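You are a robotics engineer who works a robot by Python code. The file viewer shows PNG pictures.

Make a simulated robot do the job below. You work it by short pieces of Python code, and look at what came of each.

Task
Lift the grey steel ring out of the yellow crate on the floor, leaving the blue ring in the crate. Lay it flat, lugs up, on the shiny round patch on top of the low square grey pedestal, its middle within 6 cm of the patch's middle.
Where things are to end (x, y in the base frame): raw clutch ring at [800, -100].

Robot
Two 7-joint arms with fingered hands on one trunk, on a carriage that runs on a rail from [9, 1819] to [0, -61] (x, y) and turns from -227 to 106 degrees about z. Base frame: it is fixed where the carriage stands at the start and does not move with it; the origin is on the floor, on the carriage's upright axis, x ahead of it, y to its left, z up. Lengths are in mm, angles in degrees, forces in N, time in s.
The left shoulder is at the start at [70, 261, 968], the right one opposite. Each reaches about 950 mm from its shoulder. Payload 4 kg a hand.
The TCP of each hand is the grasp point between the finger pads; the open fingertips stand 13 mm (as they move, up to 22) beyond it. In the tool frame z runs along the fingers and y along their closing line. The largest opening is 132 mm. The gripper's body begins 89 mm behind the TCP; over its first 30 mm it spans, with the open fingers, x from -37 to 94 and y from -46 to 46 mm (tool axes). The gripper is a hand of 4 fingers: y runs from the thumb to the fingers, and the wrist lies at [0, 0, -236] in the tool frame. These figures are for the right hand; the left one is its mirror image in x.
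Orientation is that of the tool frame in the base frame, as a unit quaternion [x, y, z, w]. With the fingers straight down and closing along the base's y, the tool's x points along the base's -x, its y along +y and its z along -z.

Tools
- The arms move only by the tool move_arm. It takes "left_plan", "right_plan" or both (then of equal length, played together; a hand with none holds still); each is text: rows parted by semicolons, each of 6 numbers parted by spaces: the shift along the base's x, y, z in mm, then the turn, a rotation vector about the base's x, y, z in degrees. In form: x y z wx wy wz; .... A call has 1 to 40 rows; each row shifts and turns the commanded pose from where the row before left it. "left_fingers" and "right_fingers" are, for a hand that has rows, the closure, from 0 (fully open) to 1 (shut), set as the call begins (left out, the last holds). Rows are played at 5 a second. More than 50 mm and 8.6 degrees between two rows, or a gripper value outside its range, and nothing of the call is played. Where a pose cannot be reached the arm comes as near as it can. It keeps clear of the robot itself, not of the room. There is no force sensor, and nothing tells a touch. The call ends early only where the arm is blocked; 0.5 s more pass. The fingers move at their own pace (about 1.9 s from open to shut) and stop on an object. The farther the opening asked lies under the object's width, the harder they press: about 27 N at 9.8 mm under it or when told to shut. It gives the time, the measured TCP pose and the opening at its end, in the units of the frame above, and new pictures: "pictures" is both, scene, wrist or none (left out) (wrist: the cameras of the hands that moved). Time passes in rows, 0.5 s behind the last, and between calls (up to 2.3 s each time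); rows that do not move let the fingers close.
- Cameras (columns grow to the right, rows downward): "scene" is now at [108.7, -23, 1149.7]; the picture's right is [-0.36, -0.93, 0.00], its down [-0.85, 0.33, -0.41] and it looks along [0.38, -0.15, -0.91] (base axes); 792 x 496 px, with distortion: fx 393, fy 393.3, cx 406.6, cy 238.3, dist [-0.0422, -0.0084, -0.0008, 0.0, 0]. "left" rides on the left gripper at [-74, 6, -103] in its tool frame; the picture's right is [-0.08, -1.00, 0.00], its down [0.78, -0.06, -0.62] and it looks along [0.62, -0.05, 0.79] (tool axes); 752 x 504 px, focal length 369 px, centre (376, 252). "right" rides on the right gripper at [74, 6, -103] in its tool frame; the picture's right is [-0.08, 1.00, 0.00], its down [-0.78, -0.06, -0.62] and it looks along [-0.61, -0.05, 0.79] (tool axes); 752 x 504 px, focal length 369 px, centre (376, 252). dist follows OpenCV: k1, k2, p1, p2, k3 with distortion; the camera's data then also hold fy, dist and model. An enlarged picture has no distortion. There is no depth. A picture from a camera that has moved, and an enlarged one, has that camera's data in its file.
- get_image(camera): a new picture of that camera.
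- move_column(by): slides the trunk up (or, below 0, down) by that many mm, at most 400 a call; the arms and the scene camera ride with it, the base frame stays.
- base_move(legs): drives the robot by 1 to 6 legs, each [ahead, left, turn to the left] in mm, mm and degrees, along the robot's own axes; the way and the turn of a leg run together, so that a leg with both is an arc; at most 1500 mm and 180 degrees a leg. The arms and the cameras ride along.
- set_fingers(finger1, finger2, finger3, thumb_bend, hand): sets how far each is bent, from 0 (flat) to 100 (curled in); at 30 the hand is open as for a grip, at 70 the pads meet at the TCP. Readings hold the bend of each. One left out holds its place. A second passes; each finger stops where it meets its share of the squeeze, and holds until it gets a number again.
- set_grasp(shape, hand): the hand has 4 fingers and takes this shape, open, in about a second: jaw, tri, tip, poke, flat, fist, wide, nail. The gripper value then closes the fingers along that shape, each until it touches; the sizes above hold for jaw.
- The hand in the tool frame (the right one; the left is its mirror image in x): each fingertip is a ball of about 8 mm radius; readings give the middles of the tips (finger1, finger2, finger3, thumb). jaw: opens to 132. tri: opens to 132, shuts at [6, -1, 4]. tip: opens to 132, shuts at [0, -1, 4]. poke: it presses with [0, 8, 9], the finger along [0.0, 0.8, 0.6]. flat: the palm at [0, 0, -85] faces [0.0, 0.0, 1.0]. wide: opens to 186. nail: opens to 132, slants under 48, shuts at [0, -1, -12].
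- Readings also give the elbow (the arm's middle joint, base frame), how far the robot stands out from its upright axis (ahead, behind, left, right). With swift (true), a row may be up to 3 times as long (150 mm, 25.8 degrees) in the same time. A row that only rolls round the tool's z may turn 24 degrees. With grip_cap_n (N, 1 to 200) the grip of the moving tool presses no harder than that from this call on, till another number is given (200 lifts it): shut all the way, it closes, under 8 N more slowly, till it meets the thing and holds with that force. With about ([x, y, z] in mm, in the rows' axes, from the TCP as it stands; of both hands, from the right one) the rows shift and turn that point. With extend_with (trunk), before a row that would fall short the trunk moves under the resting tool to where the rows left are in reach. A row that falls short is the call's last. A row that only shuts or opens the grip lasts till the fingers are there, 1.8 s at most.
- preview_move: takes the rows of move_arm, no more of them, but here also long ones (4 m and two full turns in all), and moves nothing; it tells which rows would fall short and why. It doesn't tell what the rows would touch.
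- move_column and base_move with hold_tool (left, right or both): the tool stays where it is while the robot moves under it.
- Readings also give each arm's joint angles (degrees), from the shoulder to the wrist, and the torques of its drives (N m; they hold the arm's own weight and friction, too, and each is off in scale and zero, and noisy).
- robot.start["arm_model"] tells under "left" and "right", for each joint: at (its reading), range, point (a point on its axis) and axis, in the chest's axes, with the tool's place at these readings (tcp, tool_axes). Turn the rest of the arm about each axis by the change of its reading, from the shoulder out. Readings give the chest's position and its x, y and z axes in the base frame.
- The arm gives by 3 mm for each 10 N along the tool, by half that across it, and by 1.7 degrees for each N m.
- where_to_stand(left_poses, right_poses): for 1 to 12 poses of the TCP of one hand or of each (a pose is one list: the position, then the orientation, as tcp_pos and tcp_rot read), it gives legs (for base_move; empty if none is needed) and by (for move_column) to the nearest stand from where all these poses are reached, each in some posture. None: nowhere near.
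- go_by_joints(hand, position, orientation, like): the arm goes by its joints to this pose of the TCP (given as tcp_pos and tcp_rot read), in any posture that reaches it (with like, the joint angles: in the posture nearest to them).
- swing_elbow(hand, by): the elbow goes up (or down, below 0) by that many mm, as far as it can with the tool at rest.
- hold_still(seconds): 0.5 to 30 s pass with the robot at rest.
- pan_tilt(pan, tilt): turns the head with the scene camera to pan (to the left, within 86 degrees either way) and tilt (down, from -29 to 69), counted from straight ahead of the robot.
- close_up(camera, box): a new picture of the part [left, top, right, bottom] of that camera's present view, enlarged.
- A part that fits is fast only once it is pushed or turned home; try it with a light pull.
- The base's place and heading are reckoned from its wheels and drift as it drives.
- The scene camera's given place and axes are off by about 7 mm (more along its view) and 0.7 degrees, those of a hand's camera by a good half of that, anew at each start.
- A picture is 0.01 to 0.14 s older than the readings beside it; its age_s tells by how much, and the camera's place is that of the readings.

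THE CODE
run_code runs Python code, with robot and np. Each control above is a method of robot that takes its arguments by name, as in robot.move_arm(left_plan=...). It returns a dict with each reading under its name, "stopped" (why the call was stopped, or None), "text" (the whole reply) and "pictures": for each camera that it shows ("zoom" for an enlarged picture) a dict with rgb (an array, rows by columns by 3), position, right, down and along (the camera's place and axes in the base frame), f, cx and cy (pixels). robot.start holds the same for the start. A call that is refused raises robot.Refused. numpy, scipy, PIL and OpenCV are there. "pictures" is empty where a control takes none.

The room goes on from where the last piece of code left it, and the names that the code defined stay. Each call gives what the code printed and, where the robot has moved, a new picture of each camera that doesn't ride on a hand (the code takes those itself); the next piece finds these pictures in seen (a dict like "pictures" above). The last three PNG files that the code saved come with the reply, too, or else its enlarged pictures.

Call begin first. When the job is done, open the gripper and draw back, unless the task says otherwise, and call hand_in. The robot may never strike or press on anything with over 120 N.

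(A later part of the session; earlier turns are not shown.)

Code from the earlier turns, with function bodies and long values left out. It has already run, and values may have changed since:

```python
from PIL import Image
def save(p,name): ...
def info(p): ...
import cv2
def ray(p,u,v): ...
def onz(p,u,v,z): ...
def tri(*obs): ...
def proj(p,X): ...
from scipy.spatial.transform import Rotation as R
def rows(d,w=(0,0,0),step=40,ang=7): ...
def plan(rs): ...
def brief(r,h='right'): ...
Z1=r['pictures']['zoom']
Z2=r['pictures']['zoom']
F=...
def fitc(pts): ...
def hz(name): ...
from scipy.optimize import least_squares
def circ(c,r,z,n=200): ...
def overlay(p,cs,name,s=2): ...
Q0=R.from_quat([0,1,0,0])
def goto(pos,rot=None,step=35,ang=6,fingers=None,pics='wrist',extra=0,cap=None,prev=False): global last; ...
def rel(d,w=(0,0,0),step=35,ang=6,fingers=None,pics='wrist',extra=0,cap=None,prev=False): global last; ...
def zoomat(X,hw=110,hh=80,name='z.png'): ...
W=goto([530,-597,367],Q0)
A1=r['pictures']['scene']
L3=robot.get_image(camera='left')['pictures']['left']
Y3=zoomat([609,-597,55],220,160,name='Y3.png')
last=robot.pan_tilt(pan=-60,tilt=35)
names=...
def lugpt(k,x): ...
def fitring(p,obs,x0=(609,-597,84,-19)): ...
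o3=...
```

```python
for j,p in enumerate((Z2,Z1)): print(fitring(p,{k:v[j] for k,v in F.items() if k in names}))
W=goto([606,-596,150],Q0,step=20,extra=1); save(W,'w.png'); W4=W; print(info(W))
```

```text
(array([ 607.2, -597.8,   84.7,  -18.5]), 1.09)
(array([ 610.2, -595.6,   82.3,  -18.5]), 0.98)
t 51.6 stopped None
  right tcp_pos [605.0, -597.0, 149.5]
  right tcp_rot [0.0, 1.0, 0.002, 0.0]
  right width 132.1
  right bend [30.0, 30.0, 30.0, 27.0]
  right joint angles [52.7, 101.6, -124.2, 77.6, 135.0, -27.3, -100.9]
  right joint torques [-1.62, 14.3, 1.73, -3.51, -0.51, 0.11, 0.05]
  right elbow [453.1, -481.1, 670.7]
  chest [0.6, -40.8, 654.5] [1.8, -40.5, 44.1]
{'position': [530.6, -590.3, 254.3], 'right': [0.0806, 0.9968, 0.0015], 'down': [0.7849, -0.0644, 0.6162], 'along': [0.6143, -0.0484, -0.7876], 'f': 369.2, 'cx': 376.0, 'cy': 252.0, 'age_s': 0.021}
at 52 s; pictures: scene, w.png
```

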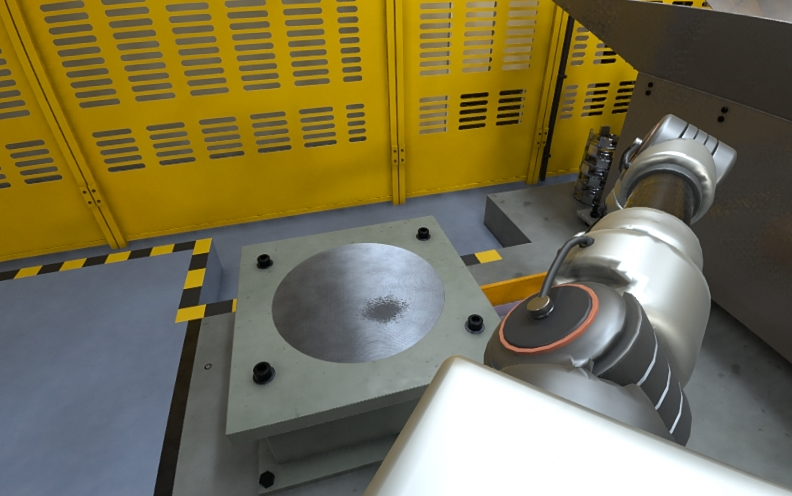

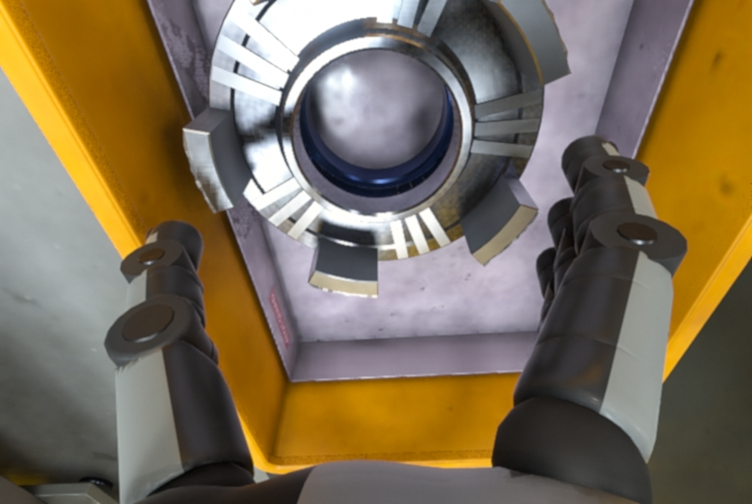

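```python
o4={'A_ol':(308,283),'A_or':(377,296),'A_il':(314,269),'A_ir':(376,281),'B_il':(471,254),'B_ol':(484,265),'B_ir':(520,205),'B_or':(538,209),'C_i2':(545,83),'C_o2':(570,73),'E_o1':(183,128),'E_i1':(208,132),'E_i2':(233,206),'E_o2':(214,212)}
print(fitring(W4,o4))
def tips(r=None):
    r=r or last
    return np.array(r['right_tcp_pos'])+R.from_quat(r['right_tcp_rot']).apply(np.array(r['right_fingertips']))
def drawtips(p,name,cs=(),s=2):
    im=cv2.resize(p['rgb'],None,fx=s,fy=s,interpolation=cv2.INTER_CUBIC)
    for T in tips():
        u,v=proj(p,T)[0]; d=(T-np.array(p['position']))@np.array(p['along'])
        cv2.circle(im,(int(u*s),int(v*s)),int(s*p['f']*8/d),(255,0,0),1)
    for pts,col in cs:
        for u,v in proj(p,pts): cv2.circle(im,(int(u*s),int(v*s)),1,col,-1)
    Image.fromarray(im).save(name)
W=rel([0,0,-35],step=12,fingers=0.13,extra=2); print(last['right_fingertips']); print(tips())
W5=W
drawtips(W,'t.png',[(circ((607,-596),51,60),(0,255,0))])
```

```text
(array([ 605.9, -595.8,   86.1,  -18.6]), 1.12)
t 53.1 stopped None
  right tcp_pos [605.4, -595.2, 116.0]
  right tcp_rot [0.001, 1.0, 0.001, 0.001]
  right width 114.0
  right bend [35.0, 35.0, 35.0, 36.0]
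  right joint angles [61.0, 94.4, -138.4, 69.6, 149.8, -25.9, -111.5]
  right joint torques [-0.94, 11.73, 0.55, -3.96, -0.43, 0.02, 0.04]
  right elbow [480.2, -458.3, 636.1]
  chest [0.7, -40.8, 654.5] [1.8, -40.5, 44.1]
[[23.3, 64.9, 4.8], [-0.1, 64.6, 5.8], [-22.8, 64.3, 4.8], [0.0, -66.0, 3.6]]
[[ 582.23937258 -530.24402277  111.28339535]
 [ 605.64068158 -530.58887023  110.32955181]
 [ 628.33798939 -530.93631229  111.37430168]
 [ 605.27533957 -661.19254322  112.2678828 ]]
at 53 s; pictures: scene, t.png
```

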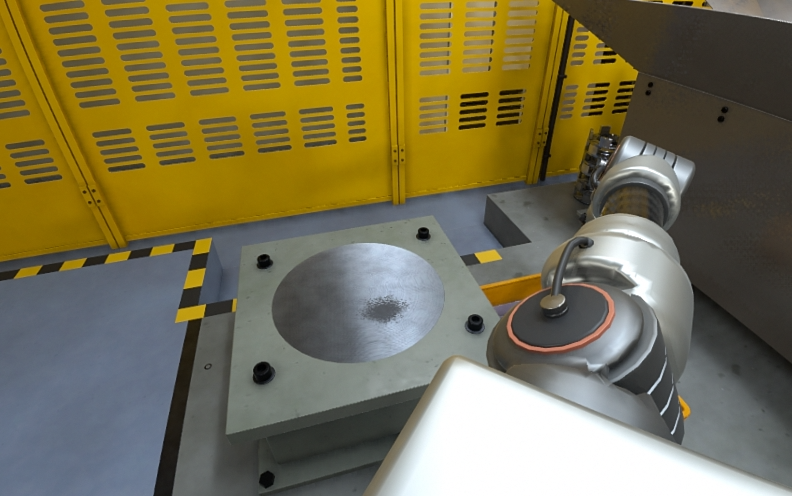

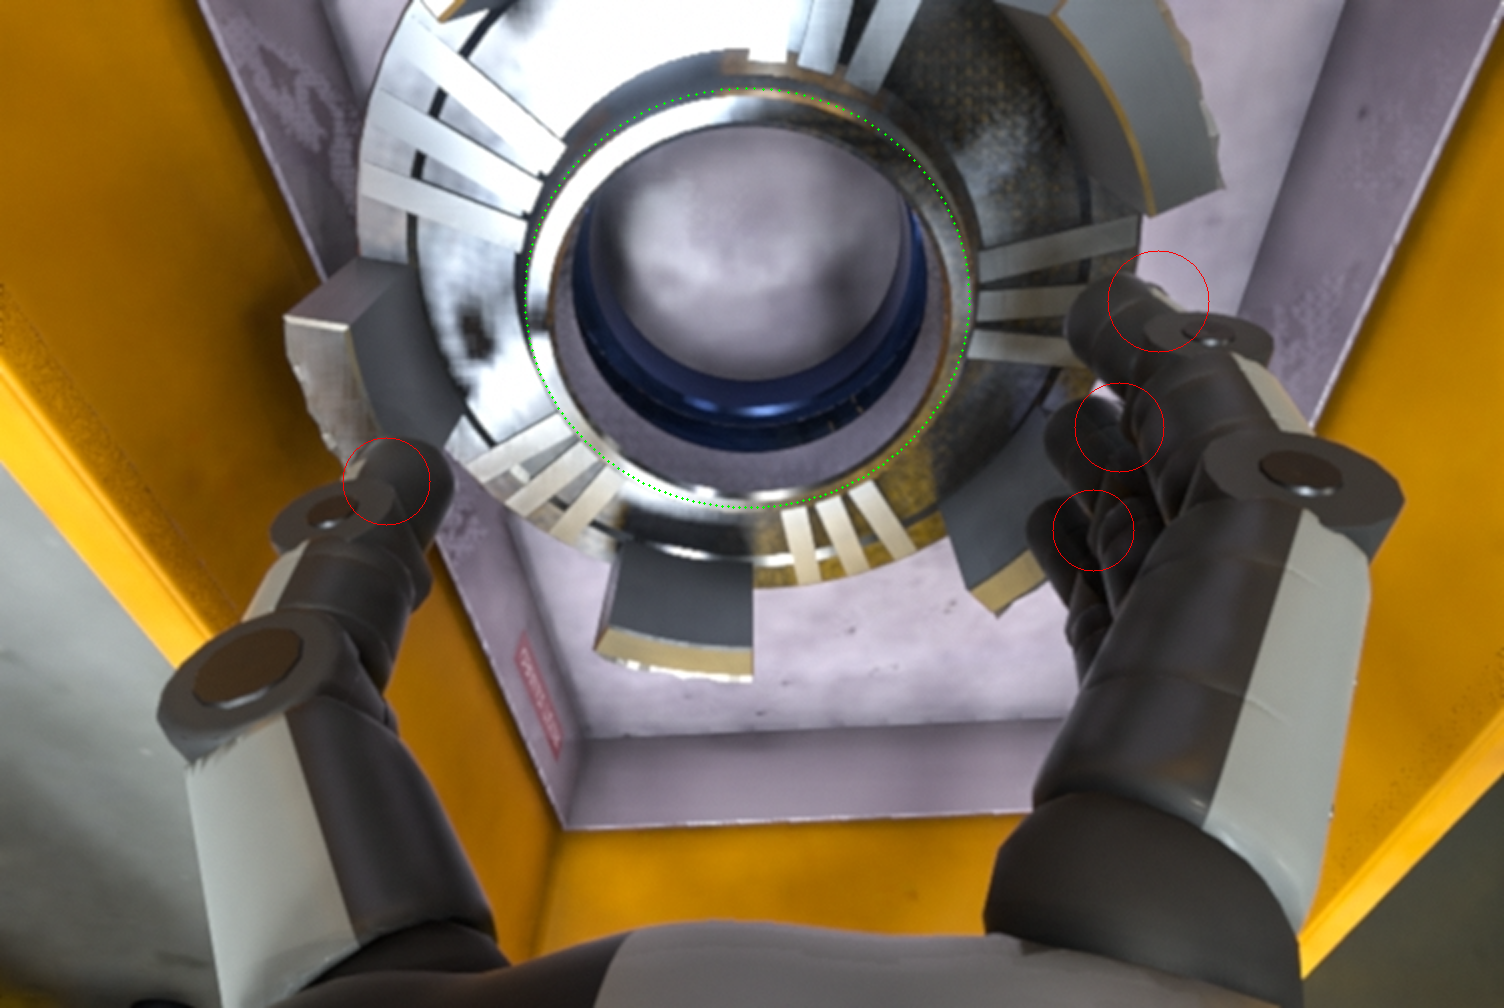

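```python
last=robot.hold_still(seconds=1); print(last['right_fingertips'],last['right_width'],last['right_tcp_pos'])
W=robot.get_image(camera='right')['pictures']['right']; W5=W
drawtips(W,'t.png',[(circ((606,-596),51,61),(0,255,0))])
```

```text
[[22.5, 65.6, 5.4], [-0.1, 66.5, 4.3], [-23.2, 66.2, 5.3], [0.1, -67.2, 5.0]] 113.9 [605.4, -595.2, 116.1]
at 54 s; pictures: scene, t.png
```

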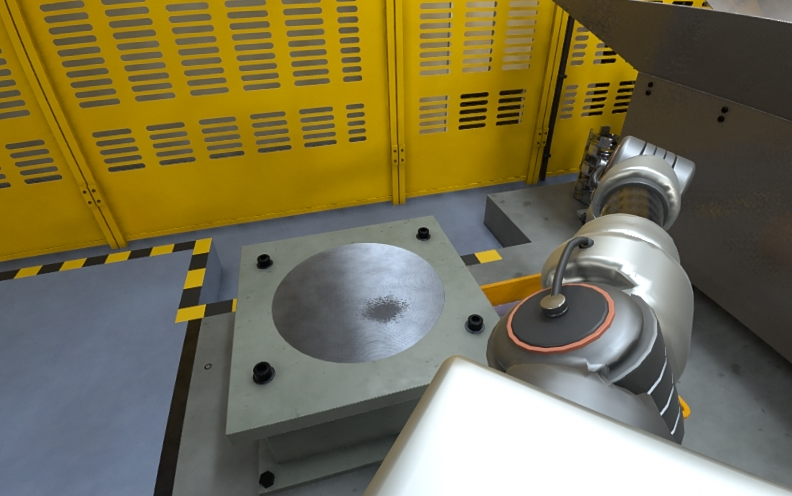

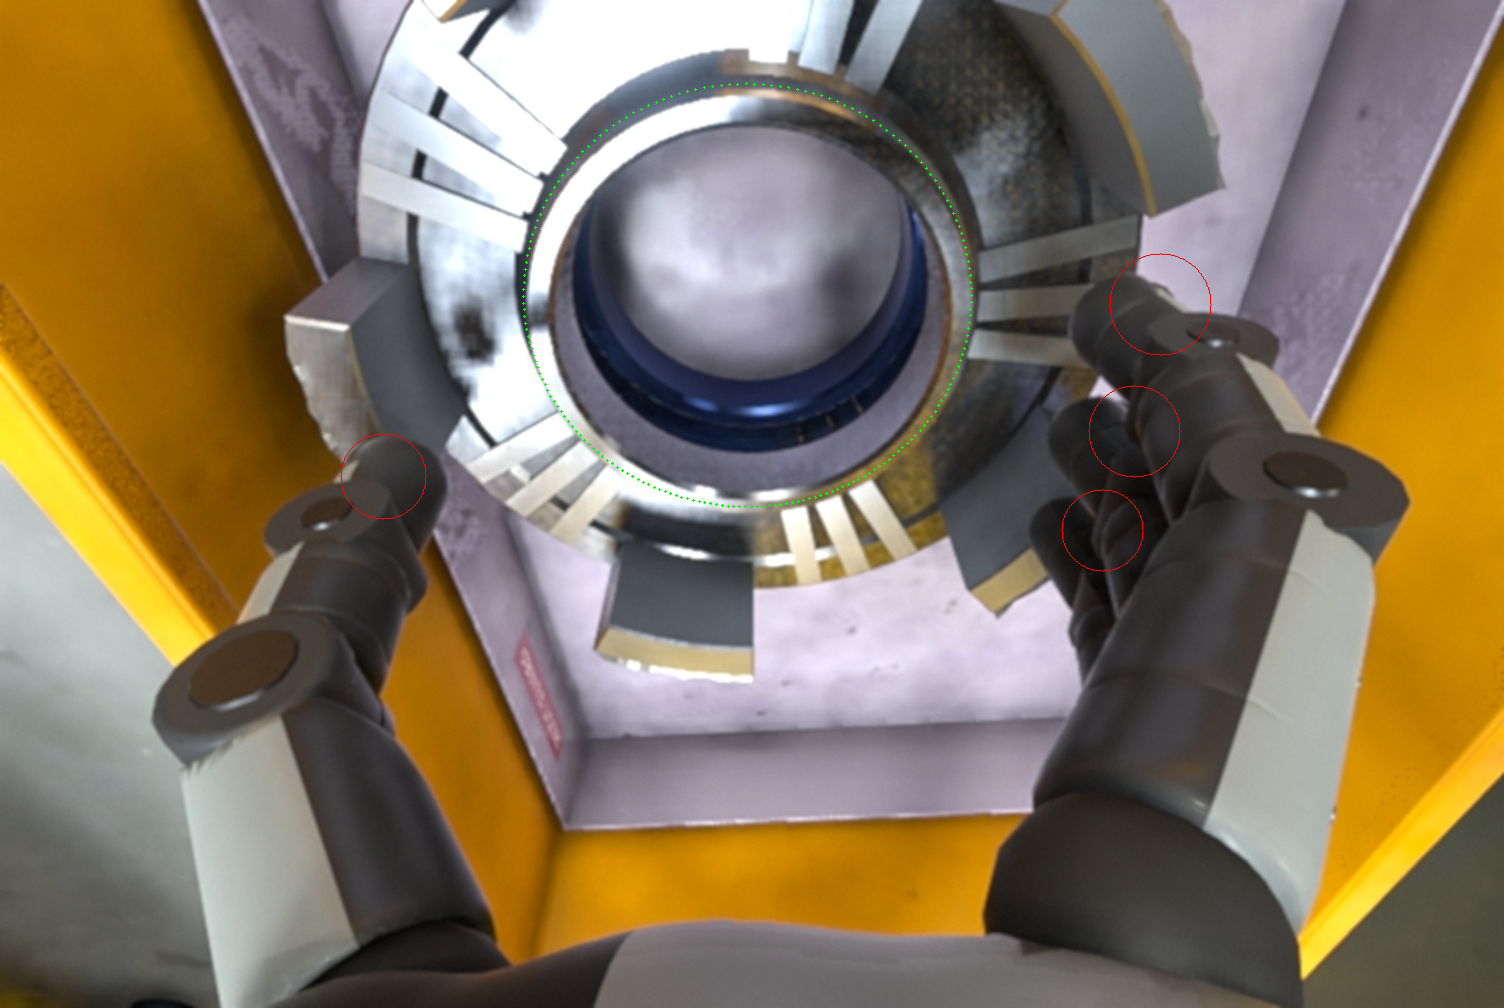

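```python
W=goto([605,-596,175],Q0,step=20)
rel([0,0,0],[0,0,90],ang=8,prev=True)
rel([0,0,0],[0,0,-90],ang=8,prev=True)
```

```text
t 55.2 stopped None
  right tcp_pos [606.3, -597.7, 175.2]
  right tcp_rot [0.001, 1.0, 0.0, 0.001]
  right width 113.9
  right bend [35.0, 35.0, 35.0, 36.0]
  right joint angles [50.4, 105.7, -118.6, 81.3, 128.9, -29.5, -96.7]
  right joint torques [-1.71, 14.18, 2.0, -3.79, -0.38, -0.04, 0.03]
  right elbow [440.2, -486.4, 689.1]
  chest [0.7, -40.8, 654.4] [1.8, -40.5, 44.1]
every row is in reach
right fingertips at the last pose, as now bent (base frame): [[540.0, -621.0, 169.0], [540.0, -598.0, 169.0], [540.0, -575.0, 169.0], [673.0, -598.0, 170.0]]
every row is in reach
right fingertips at the last pose, as now bent (base frame): [[672.0, -575.0, 169.0], [672.0, -598.0, 169.0], [672.0, -621.0, 169.0], [539.0, -598.0, 170.0]]
at 55 s; pictures: scene
```

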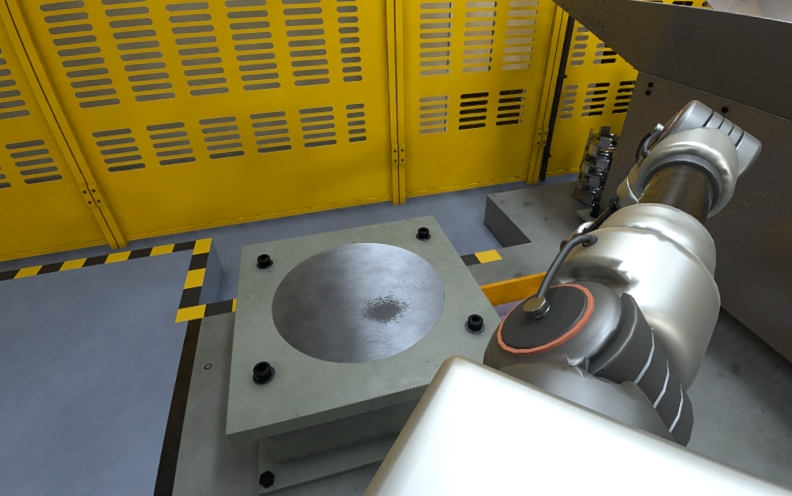

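```python
CV=[]
for k,a in enumerate((0,-72,-144)):
    W=goto([606,-596,175],R.from_euler('z',a,degrees=True)*Q0,ang=8,extra=2)
    z=robot.close_up(camera='right',box=[180,0,570,290])['pictures']['zoom']
    CV.append((z,dict(last))); save(z,f'c{k}.png')
    if last['stopped']: break
```

```text
t 56.1 stopped None
  right tcp_pos [607.1, -596.6, 174.9]
  right tcp_rot [-0.001, 1.0, -0.001, -0.004]
  right width 113.9
  right bend [35.0, 35.0, 35.0, 36.0]
  right joint angles [49.6, 105.5, -118.0, 81.6, 128.1, -29.6, -95.9]
  right joint torques [-2.36, 15.08, 2.64, -3.1, -0.5, 0.1, 0.07]
  right elbow [442.4, -485.4, 692.3]
  chest [0.7, -40.8, 654.5] [1.8, -40.5, 44.1]
t 58.5 stopped None
  right tcp_pos [603.9, -596.2, 173.8]
  right tcp_rot [0.588, 0.809, 0.001, 0.003]
  right width 113.9
  right bend [35.0, 35.0, 35.0, 36.0]
  right joint angles [35.0, 103.3, -108.8, 80.6, 139.7, -26.0, -31.1]
  right joint torques [-1.11, 18.42, 1.01, -3.71, -0.51, 0.11, -0.06]
  right elbow [461.3, -473.8, 693.7]
  chest [0.7, -40.8, 654.5] [1.8, -40.5, 44.1]
t 60.8 stopped None
  right tcp_pos [607.8, -594.1, 174.5]
  right tcp_rot [0.951, 0.308, 0.0, -0.001]
  right width 113.9
  right bend [35.0, 35.0, 35.0, 36.0]
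  right joint angles [20.3, 101.7, -97.9, 78.1, 150.5, -26.2, 33.5]
  right joint torques [0.03, 21.63, 0.09, -3.77, -0.46, 0.12, -0.05]
  right elbow [474.3, -458.7, 693.4]
  chest [0.7, -40.8, 654.5] [1.8, -40.5, 44.1]
at 61 s; pictures: scene, c0.png, c1.png, c2.png
```

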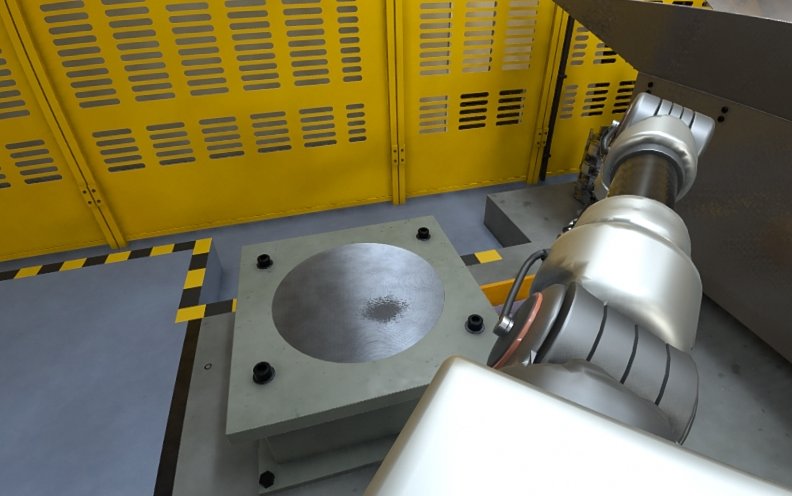

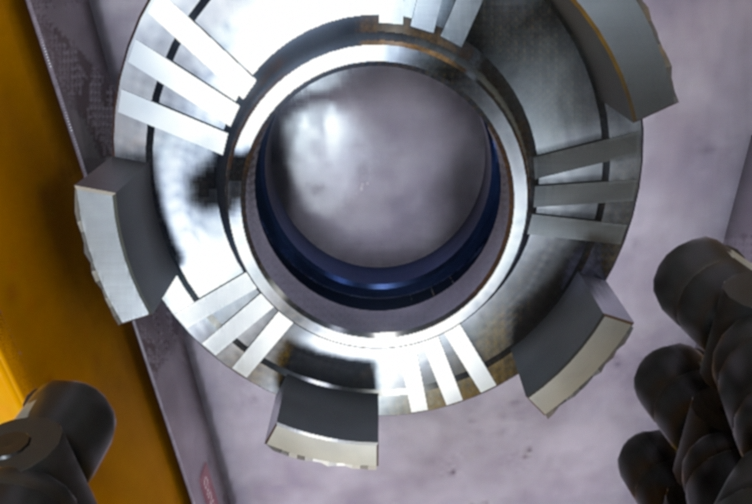

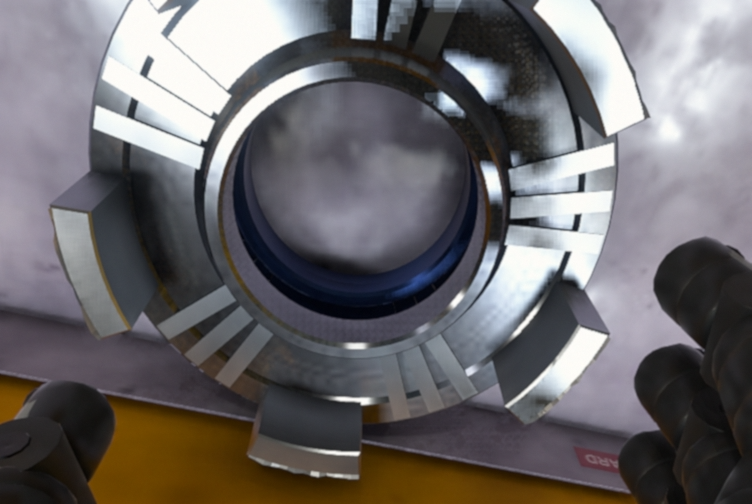

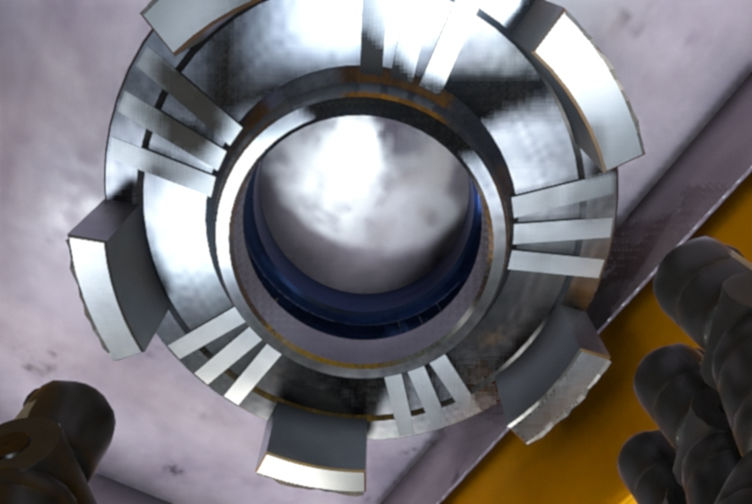

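```python
oc=[{'A_ol':(266,443),'A_or':(377,467),'A_il':(277,424),'A_ir':(377,443),'B_il':(529,398),'B_ol':(547,416),'B_ir':(605,316),'B_or':(633,324),'C_i2':(637,120),'C_o2':(677,100),'E_o1':(75,186),'E_i1':(113,192),'E_i2':(150,313),'E_o2':(119,323)},
{'A_ol':(248,455),'A_or':(360,478),'A_il':(259,435),'A_ir':(360,452),'B_il':(507,407),'B_ol':(526,424),'B_ir':(581,326),'B_or':(609,334),'C_i2':(607,136),'C_o2':(647,117),'E_o1':(51,207),'E_i1':(90,212),'E_i2':(131,329),'E_o2':(100,339)},
{'A_ol':(257,472),'A_or':(364,493),'A_il':(267,454),'A_ir':(365,471),'B_il':(508,427),'B_ol':(527,444),'B_ir':(581,350),'B_or':(610,361),'C_i2':(605,171),'C_o2':(644,153),'E_o1':(68,237),'E_i1':(106,242),'E_i2':(142,351),'E_o2':(113,360)}]
E=[]
for k,a in enumerate((0,-72,-144)):
    x,e=fitring(CV[k][0],oc[k],(606,-596,86,-18.5+a)); print(x,e); E.append((x,a))
A=[];b=[]
for x,a in E:
    c,s=np.cos(np.radians(a)),np.sin(np.radians(a))
    A+=[[1,0,c,-s],[0,1,s,c]]; b+=[x[0],x[1]]
sol=np.linalg.lstsq(np.array(A),np.array(b),rcond=None); print(sol[0],np.array(A)@sol[0]-b)
```

```text
[ 607.  -595.3   85.7  -18.5] 1.38
[ 598.9 -600.2   85.6  -90.3] 1.54
[ 593.2 -595.8   84.2 -162.3] 1.52
[ 599.71958743 -593.22941816    6.81399018   -2.25218567] [-0.46642239 -0.18160382  0.78327034 -0.20587156 -0.31684795  0.38747539]
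at 61 s; pictures: none, as the robot has not moved
```

```python
RC=np.array([599.7,-593.2]); QG=R.from_euler('z',-72.4,degrees=True)*Q0
W=goto([*RC,150],QG,ang=8,extra=1)
W=goto([*RC,112],QG,step=12,extra=2); save(W,'d0.png')
print(tips())
```

```text
t 63.0 stopped None
  right tcp_pos [598.3, -592.7, 149.0]
  right tcp_rot [0.589, 0.808, -0.001, -0.002]
  right width 113.9
  right bend [35.0, 35.0, 35.0, 36.0]
  right joint angles [37.7, 100.0, -113.5, 77.7, 143.7, -25.1, -34.0]
  right joint torques [-1.02, 17.62, 0.72, -3.99, -0.48, 0.16, 0.04]
  right elbow [469.9, -471.5, 675.9]
  chest [0.7, -40.8, 654.5] [1.8, -40.5, 44.1]
t 64.2 stopped None
  right tcp_pos [598.5, -595.6, 114.8]
  right tcp_rot [0.591, 0.807, 0.002, 0.001]
  right width 113.9
  right bend [35.0, 35.0, 35.0, 36.0]
  right joint angles [42.1, 93.2, -122.6, 69.6, 157.0, -24.5, -44.1]
  right joint torques [-1.03, 17.15, 0.04, -3.7, -0.37, 0.15, 0.02]
  right elbow [485.2, -452.8, 639.1]
  chest [0.6, -40.8, 654.5] [1.8, -40.5, 44.1]
[[ 654.27116813 -554.33986677  109.70606126]
 [ 661.94571404 -575.61660861  110.7930762 ]
 [ 668.63548212 -597.72790437  109.77444817]
 [ 534.42390961 -615.77563623  109.5039314 ]]
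at 64 s; pictures: scene, d0.png
```

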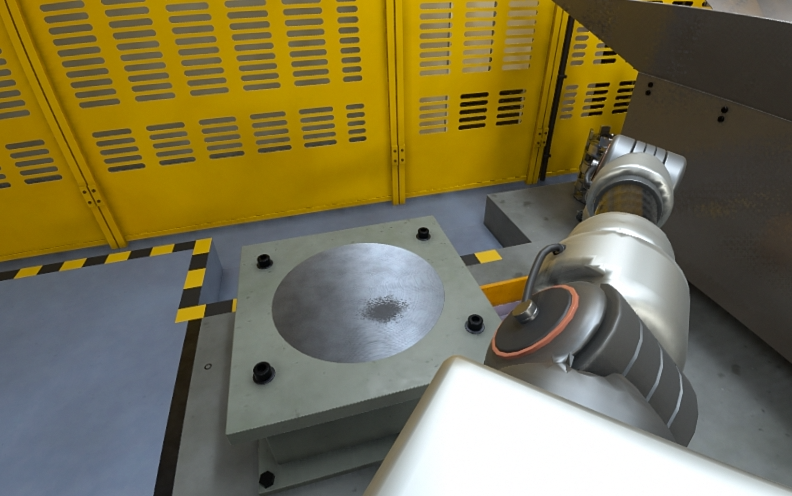

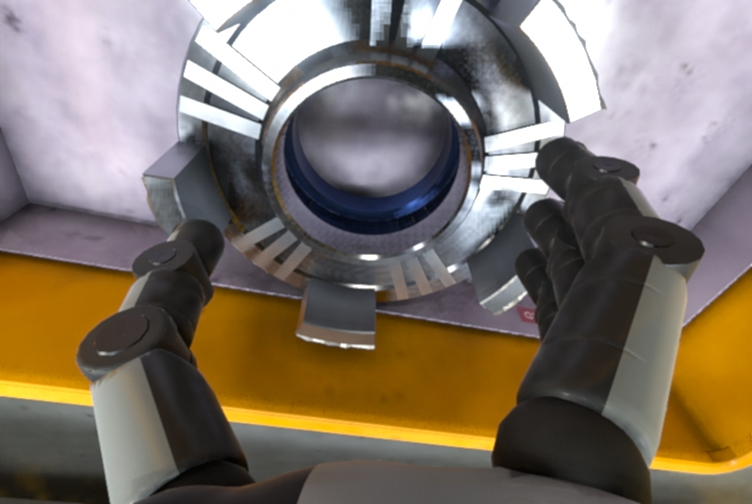

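```python
def fix(p,back=9.0):
    q=dict(p); q['position']=np.array(p['position'])-back*np.array(p['along'])+1.8*np.array(p['right']); return q
def totool(X,r=None):
    r=r or last; return R.from_quat(r['right_tcp_rot']).inv().apply(np.array(X)-np.array(r['right_tcp_pos']))
def ontoolx(p,u,v,x):
    o,d=ray(p,u,v); ot=totool(o); dt=totool(o+d)-ot; return np.round(ot+dt*(x-ot[0])/dt[0],1)
Wf=fix(W)
for n,uv,x in [('th distal ctr',(161,255),10),('th distal out',(132,268),10),('th prox ctr',(122,333),11),('th prox out',(77,356),11),('th tip in',(224,240),0),('f1 distal ctr',(606,167),33),('f1 distal out',(639,172),33),('f1 prox ctr',(653,235),34),('f1 prox out',(704,250),34),('f1 tip in',(536,162),23),('f2 tip in',(525,218),0),('f3 tip in',(516,265),-23)]:
    print(n,ontoolx(Wf,*uv,x))
rel([1,2,-48],step=8,prev=True)
```

```text
th distal ctr [ 10.  -67.5 -11.2]
th distal out [ 10.  -74.3 -17.3]
th prox ctr [ 11.  -61.3 -45.7]
th prox out [ 11.  -69.1 -52.4]
th tip in [  0.  -56.1   9.7]
f1 distal ctr [ 33.   69.7 -15. ]
f1 distal out [ 33.   76.2 -19.1]
f1 prox ctr [ 34.   63.1 -47.6]
f1 prox out [ 34.   69.3 -53.1]
f1 tip in [23.  61.8 11.5]
f2 tip in [ 0.  61.8 11.4]
f3 tip in [-23.   61.7  10.5]
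every row is in reach
right fingertips at the last pose, as now bent (base frame): [[656.0, -550.0, 60.0], [663.0, -572.0, 60.0], [670.0, -594.0, 60.0], [536.0, -612.0, 61.0]]
at 64 s; pictures: scene
```

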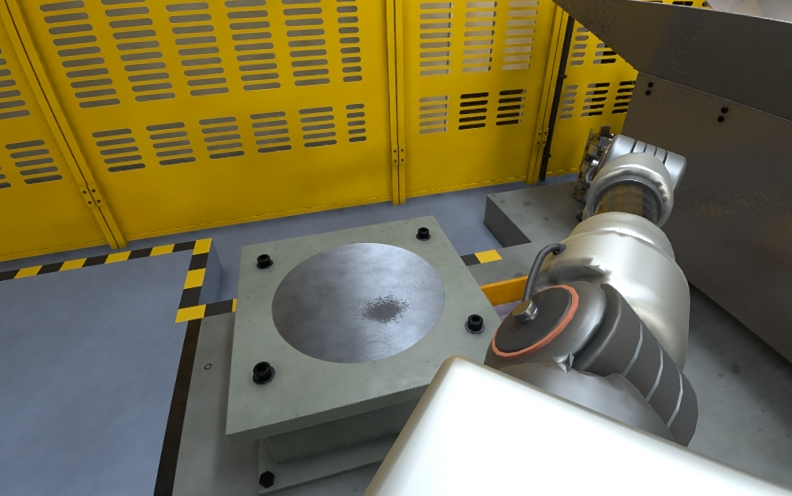

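```python
last=robot.move_column(by=-30,hold_tool='right'); brief(last)
W=goto([*RC,112],QG,fingers=0.17,extra=4,pics=None)
W=goto([*RC,100],QG,step=6,extra=2,pics=None)
W=goto([*RC,88],QG,step=4,extra=2); print(last['right_fingertips'])
drawtips(fix(W),'d1.png',[(circ(RC,51,68),(0,255,0))])
```

```text
t 65.3 stopped None
  right tcp_pos [598.9, -595.3, 115.2]
  right tcp_rot [0.591, 0.807, 0.002, 0.001]
  right width 113.9
  right bend [35.0, 35.0, 35.0, 36.0]
  right joint angles [39.7, 99.3, -115.9, 76.8, 144.7, -24.6, -34.8]
  right joint torques [-0.33, 17.07, 0.64, -4.15, -0.36, 0.1, -0.02]
  right elbow [469.6, -467.2, 638.8]
  chest [1.1, -41.3, 624.8] [1.8, -40.5, 44.1]
t 66.5 stopped None
  right tcp_pos [600.0, -592.9, 111.3]
  right tcp_rot [0.592, 0.806, -0.002, 0.0]
  right width 107.1
  right bend [38.0, 38.0, 38.0, 38.0]
  right joint angles [39.1, 98.6, -115.4, 76.7, 143.9, -24.5, -33.6]
  right joint torques [-0.6, 18.17, 0.47, -3.9, -0.35, 0.01, -0.03]
  right elbow [471.3, -470.5, 637.6]
  chest [1.2, -41.2, 624.9] [1.8, -40.5, 44.1]
t 67.4 stopped None
  right tcp_pos [598.9, -593.8, 100.2]
  right tcp_rot [0.588, 0.809, -0.001, 0.0]
  right width 107.0
  right bend [37.0, 37.0, 37.0, 38.0]
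  right joint angles [40.6, 96.7, -118.2, 74.5, 147.3, -24.1, -36.8]
  right joint torques [-0.83, 17.84, 0.64, -3.82, -0.47, 0.0, 0.05]
  right elbow [476.4, -461.6, 627.6]
  chest [1.1, -41.2, 624.9] [1.8, -40.5, 44.1]
t 68.7 stopped None
  right tcp_pos [600.0, -591.6, 89.1]
  right tcp_rot [0.593, 0.805, -0.001, -0.001]
  right width 107.0
  right bend [37.0, 37.0, 37.0, 38.0]
  right joint angles [41.9, 94.4, -121.0, 71.7, 152.1, -24.2, -39.8]
  right joint torques [-0.51, 17.28, 0.33, -3.66, -0.45, 0.11, 0.05]
  right elbow [482.9, -455.6, 613.4]
  chest [1.2, -41.2, 624.9] [1.8, -40.5, 44.1]
[[23.5, 63.2, 5.3], [-0.3, 63.2, 4.7], [-22.7, 62.9, 4.8], [0.1, -63.6, 4.5]]
at 69 s; pictures: scene, d1.png
```

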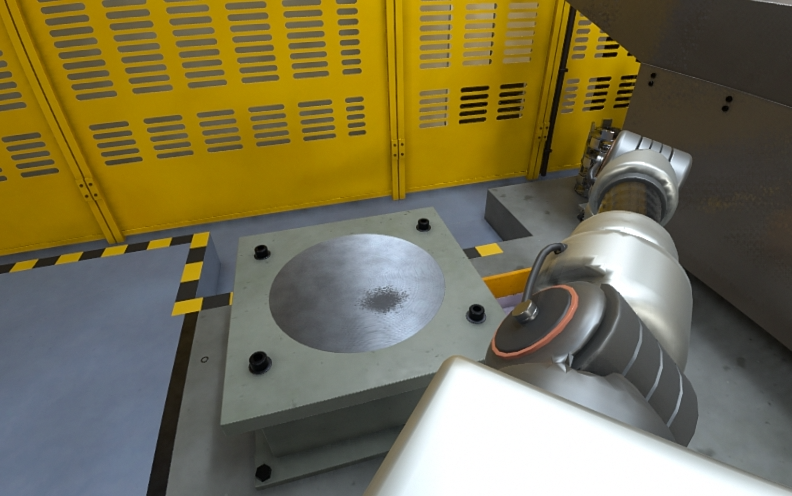

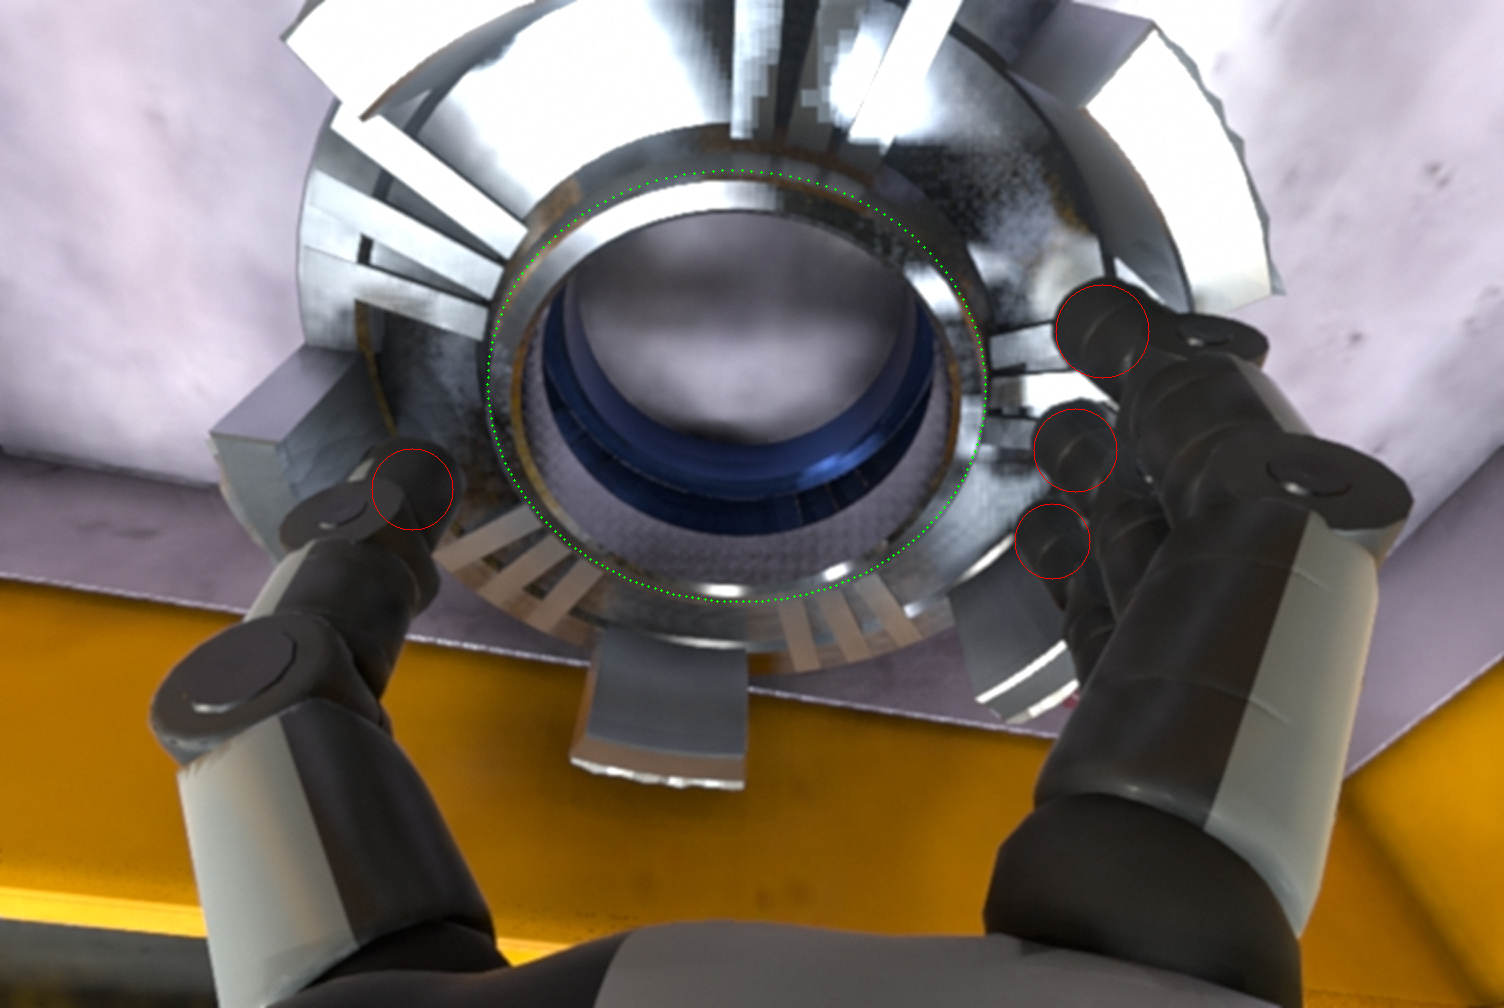

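```python
def q(r): print(r['stopped'],r['right_tcp_pos'],r['right_tcp_rot'],r['right_width'],r['right_bend'],r['right_joint torques'],r['right_fingertips'])
def step(d,fingers=None,extra=1,w=(0,0,0),pics='wrist',cap=None):
    global last
    kw=dict(right_plan=plan([list(d)+list(w)]+[[0]*6]*extra))
    if pics: kw['pictures']=pics
    if fingers is not None: kw['right_fingers']=fingers
    if cap is not None: kw['grip_cap_n']=cap
    last=robot.move_arm(**kw); q(last); return last['pictures'].get('right')
step([0,-0.8,-4]); step([0,0,-4]); W=step([0,0,-4]); 
drawtips(fix(W),'d1.png',[(circ(RC,50.5,68),(0,255,0))])
```

```text
None [600.2, -592.6, 83.7] [0.592, 0.806, -0.001, -0.001] 107.0 [37.0, 37.0, 37.0, 38.0] [-0.19, 16.9, -0.08, -3.96, -0.4, 0.08, 0.04] [[23.5, 63.2, 5.3], [-0.3, 63.2, 4.7], [-22.7, 62.9, 4.8], [0.1, -63.6, 4.5]]
None [601.1, -593.8, 80.9] [0.592, 0.806, 0.001, 0.0] 107.6 [37.0, 37.0, 37.0, 37.0] [1.37, 15.09, 0.42, -3.93, -0.27, 0.2, 0.02] [[23.0, 62.1, 5.0], [-0.3, 63.2, 4.7], [-23.3, 62.2, 5.0], [0.1, -63.6, 4.5]]
None [601.5, -594.1, 77.1] [0.592, 0.806, 0.001, 0.002] 108.8 [37.0, 37.0, 37.0, 37.0] [1.33, 15.58, 1.85, -4.46, -0.37, 0.56, 0.05] [[22.8, 62.1, 6.3], [-0.3, 63.2, 4.7], [-23.2, 61.5, 4.9], [0.1, -63.6, 4.5]]
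at 71 s; pictures: scene, d1.png
```

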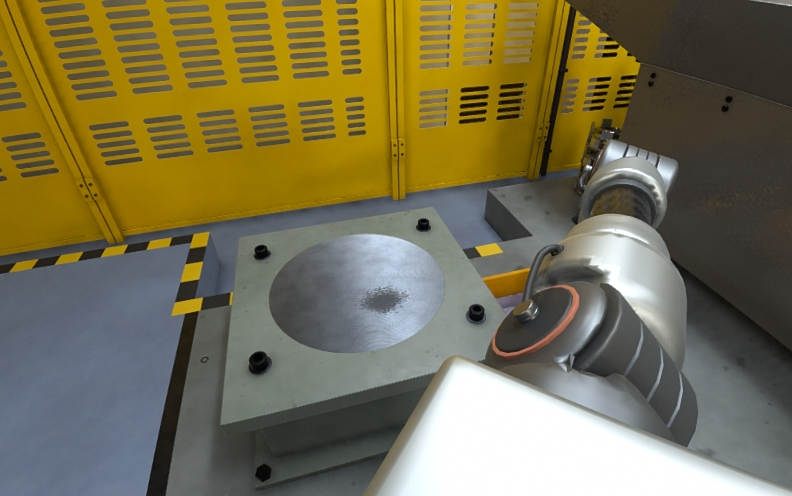

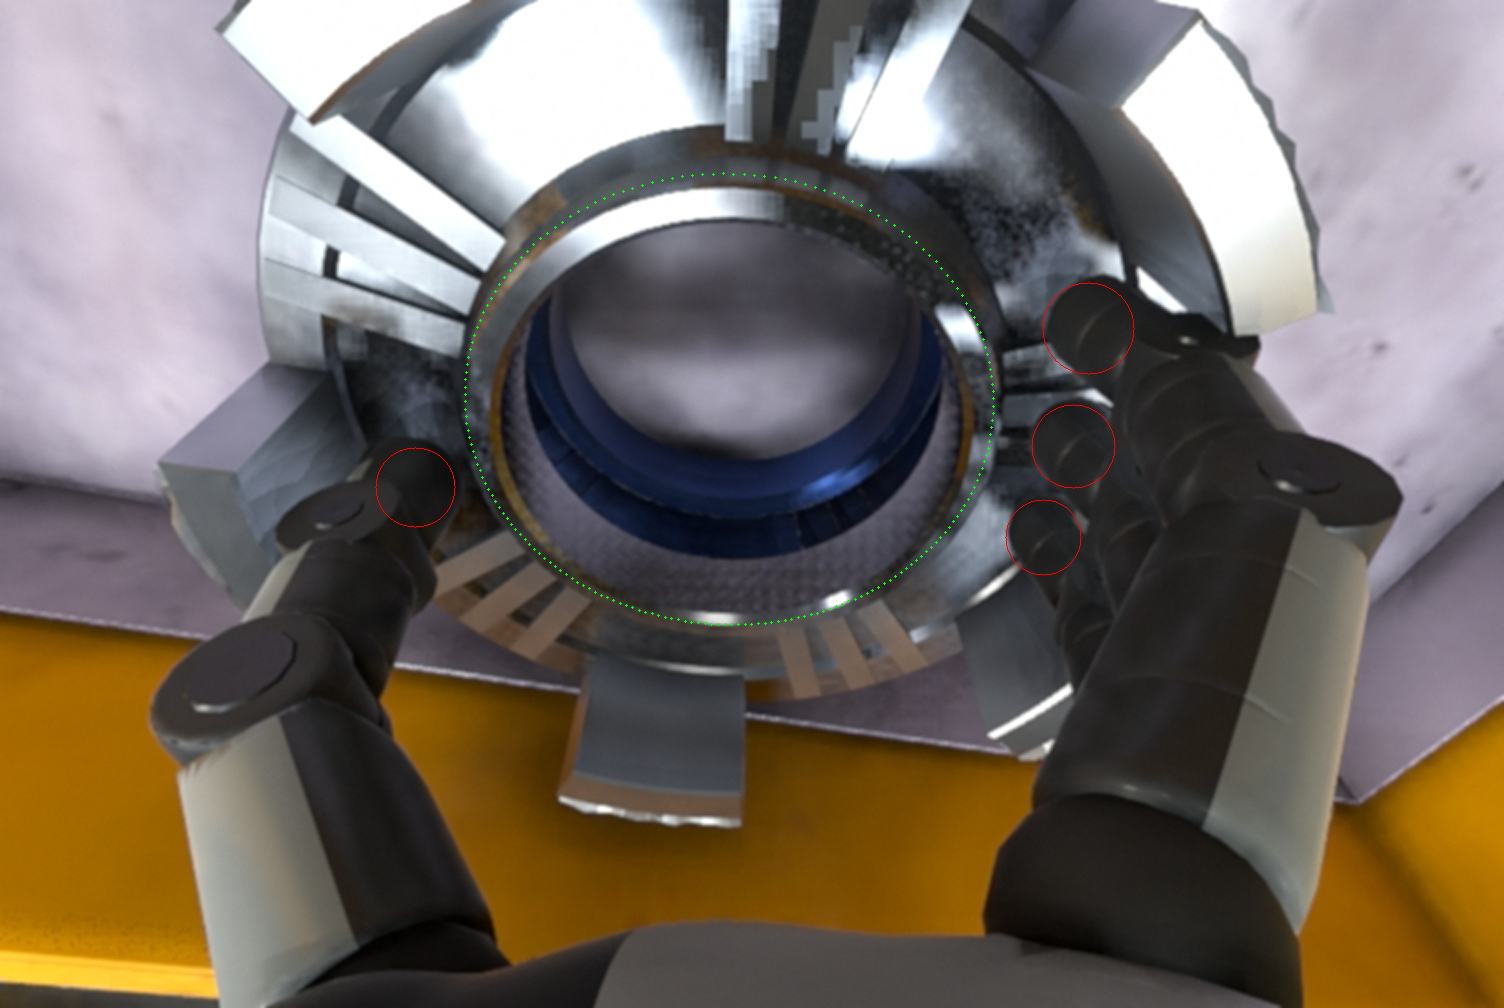

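```python
last=robot.set_fingers(finger1=40,finger3=40,hand='right'); q(last)
W=step([-1.3,0.2,0]); W=step([0,0,-3]); W=step([0,0,-2.5])
drawtips(fix(W),'d1.png',[(circ(RC,50.5,68),(0,255,0))])
```

```text
None [601.2, -593.1, 75.7] [0.592, 0.806, 0.001, 0.0] 108.3 [40.0, 37.0, 40.0, 38.0] [-0.15, 16.12, -0.46, -4.18, -0.38, -0.02, 0.06] [[23.4, 56.6, 5.2], [-0.3, 63.2, 4.7], [-23.4, 57.1, 5.9], [0.1, -63.6, 4.5]]
None [600.2, -593.8, 76.1] [0.592, 0.806, 0.001, 0.0] 108.2 [40.0, 37.0, 40.0, 38.0] [0.16, 16.77, -0.32, -3.98, -0.32, 0.03, -0.03] [[23.4, 56.6, 5.2], [-0.3, 63.2, 4.7], [-23.4, 57.1, 5.9], [0.1, -63.6, 4.5]]
None [601.1, -592.0, 75.5] [0.592, 0.806, 0.001, 0.001] 108.5 [40.0, 37.0, 40.0, 38.0] [0.52, 15.89, -0.61, -4.06, -0.24, -0.01, -0.04] [[23.4, 56.6, 5.2], [-0.3, 63.2, 4.7], [-22.7, 56.9, 4.7], [0.1, -63.6, 4.5]]
None [601.0, -592.2, 75.2] [0.592, 0.806, 0.003, 0.003] 109.3 [40.0, 37.0, 40.0, 38.0] [1.0, 14.91, -0.15, -3.52, -0.37, 0.36, 0.1] [[23.4, 58.5, 4.9], [-0.3, 63.2, 4.7], [-22.9, 57.8, 4.6], [0.1, -63.6, 4.5]]
at 74 s; pictures: scene, d1.png
```

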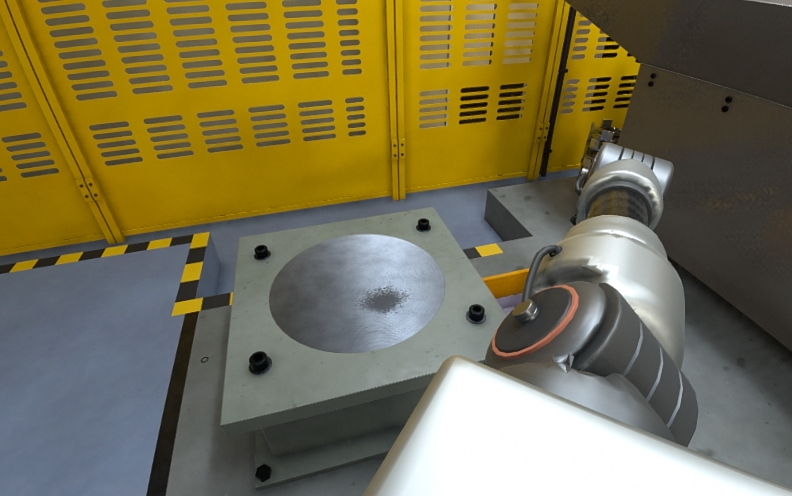

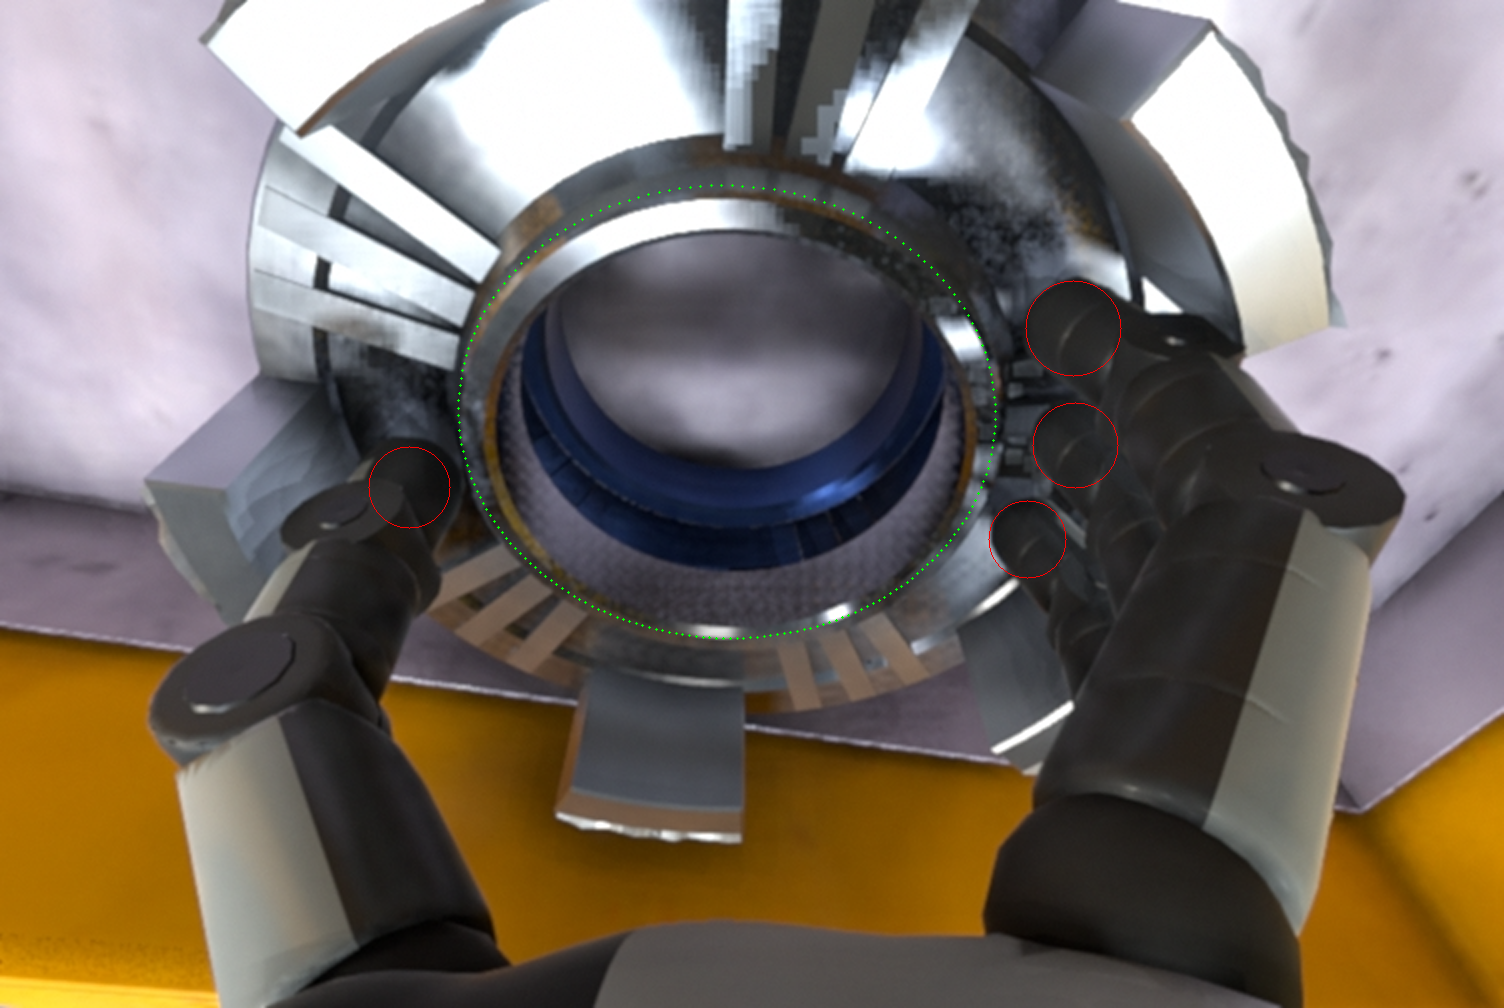

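```python
o6={'A_ol':(556,815),'A_or':(742,841),'A_il':(571,789),'A_ir':(743,809),'E_o1':(144,481),'E_i1':(224,489),'D_i1':(303,134),'D_o1':(202,40),'C_i1':(1130,121),'C_o1':(1211,22),'C_i2':(1243,356),'C_o2':(1340,323),'B_il':(993,752)}
o6={k:(u/2,v/2) for k,(u,v) in o6.items()}
W6=W; L6=dict(last)
for b in (6,9,12): print(b,fitring(fix(W6,b),o6,(600,-593,93,-90.5)))
top=[(730,197),(462,420),(1000,420),(730,638)]; inn=[(730,229),(497,420),(966,420),(730,625)]
for z in (64,66,68,70,72): print(z,fitc([onz(fix(W6),u/2,v/2,z) for u,v in top]))
print(tips())
z=robot.close_up(camera='right',box=[450,110,650,310])['pictures']['zoom']
g=(255*(z['rgb']/255.)**0.55).astype(np.uint8); Image.fromarray(g).save('f.png')
z=robot.close_up(camera='right',box=[120,170,290,310])['pictures']['zoom']
g=(255*(z['rgb']/255.)**0.55).astype(np.uint8); Image.fromarray(g).save('th.png')
```

```text
6 (array([ 601. , -595.5,   91.4,  -90.5]), 2.4)
9 (array([ 600.6, -593.7,   93.7,  -90.5]), 2.4)
12 (array([ 600.1, -591.9,   96.1,  -90.5]), 2.4)
64 (array([ 601.1, -596.4]), 51.9)
66 (array([ 600.8, -595.1]), 51.1)
68 (array([ 600.5, -593.7]), 50.2)
70 (array([ 600.3, -592.3]), 49.3)
72 (array([ 600. , -590.9]), 48.5)
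[[ 649.86044187 -552.36571205   70.76077443]
 [ 661.43291932 -573.57478917   71.03061339]
 [ 663.04003368 -596.75538826   71.11433491]
 [ 540.32239916 -611.12389598   70.16661974]]
at 74 s; pictures: f.png, th.png
```

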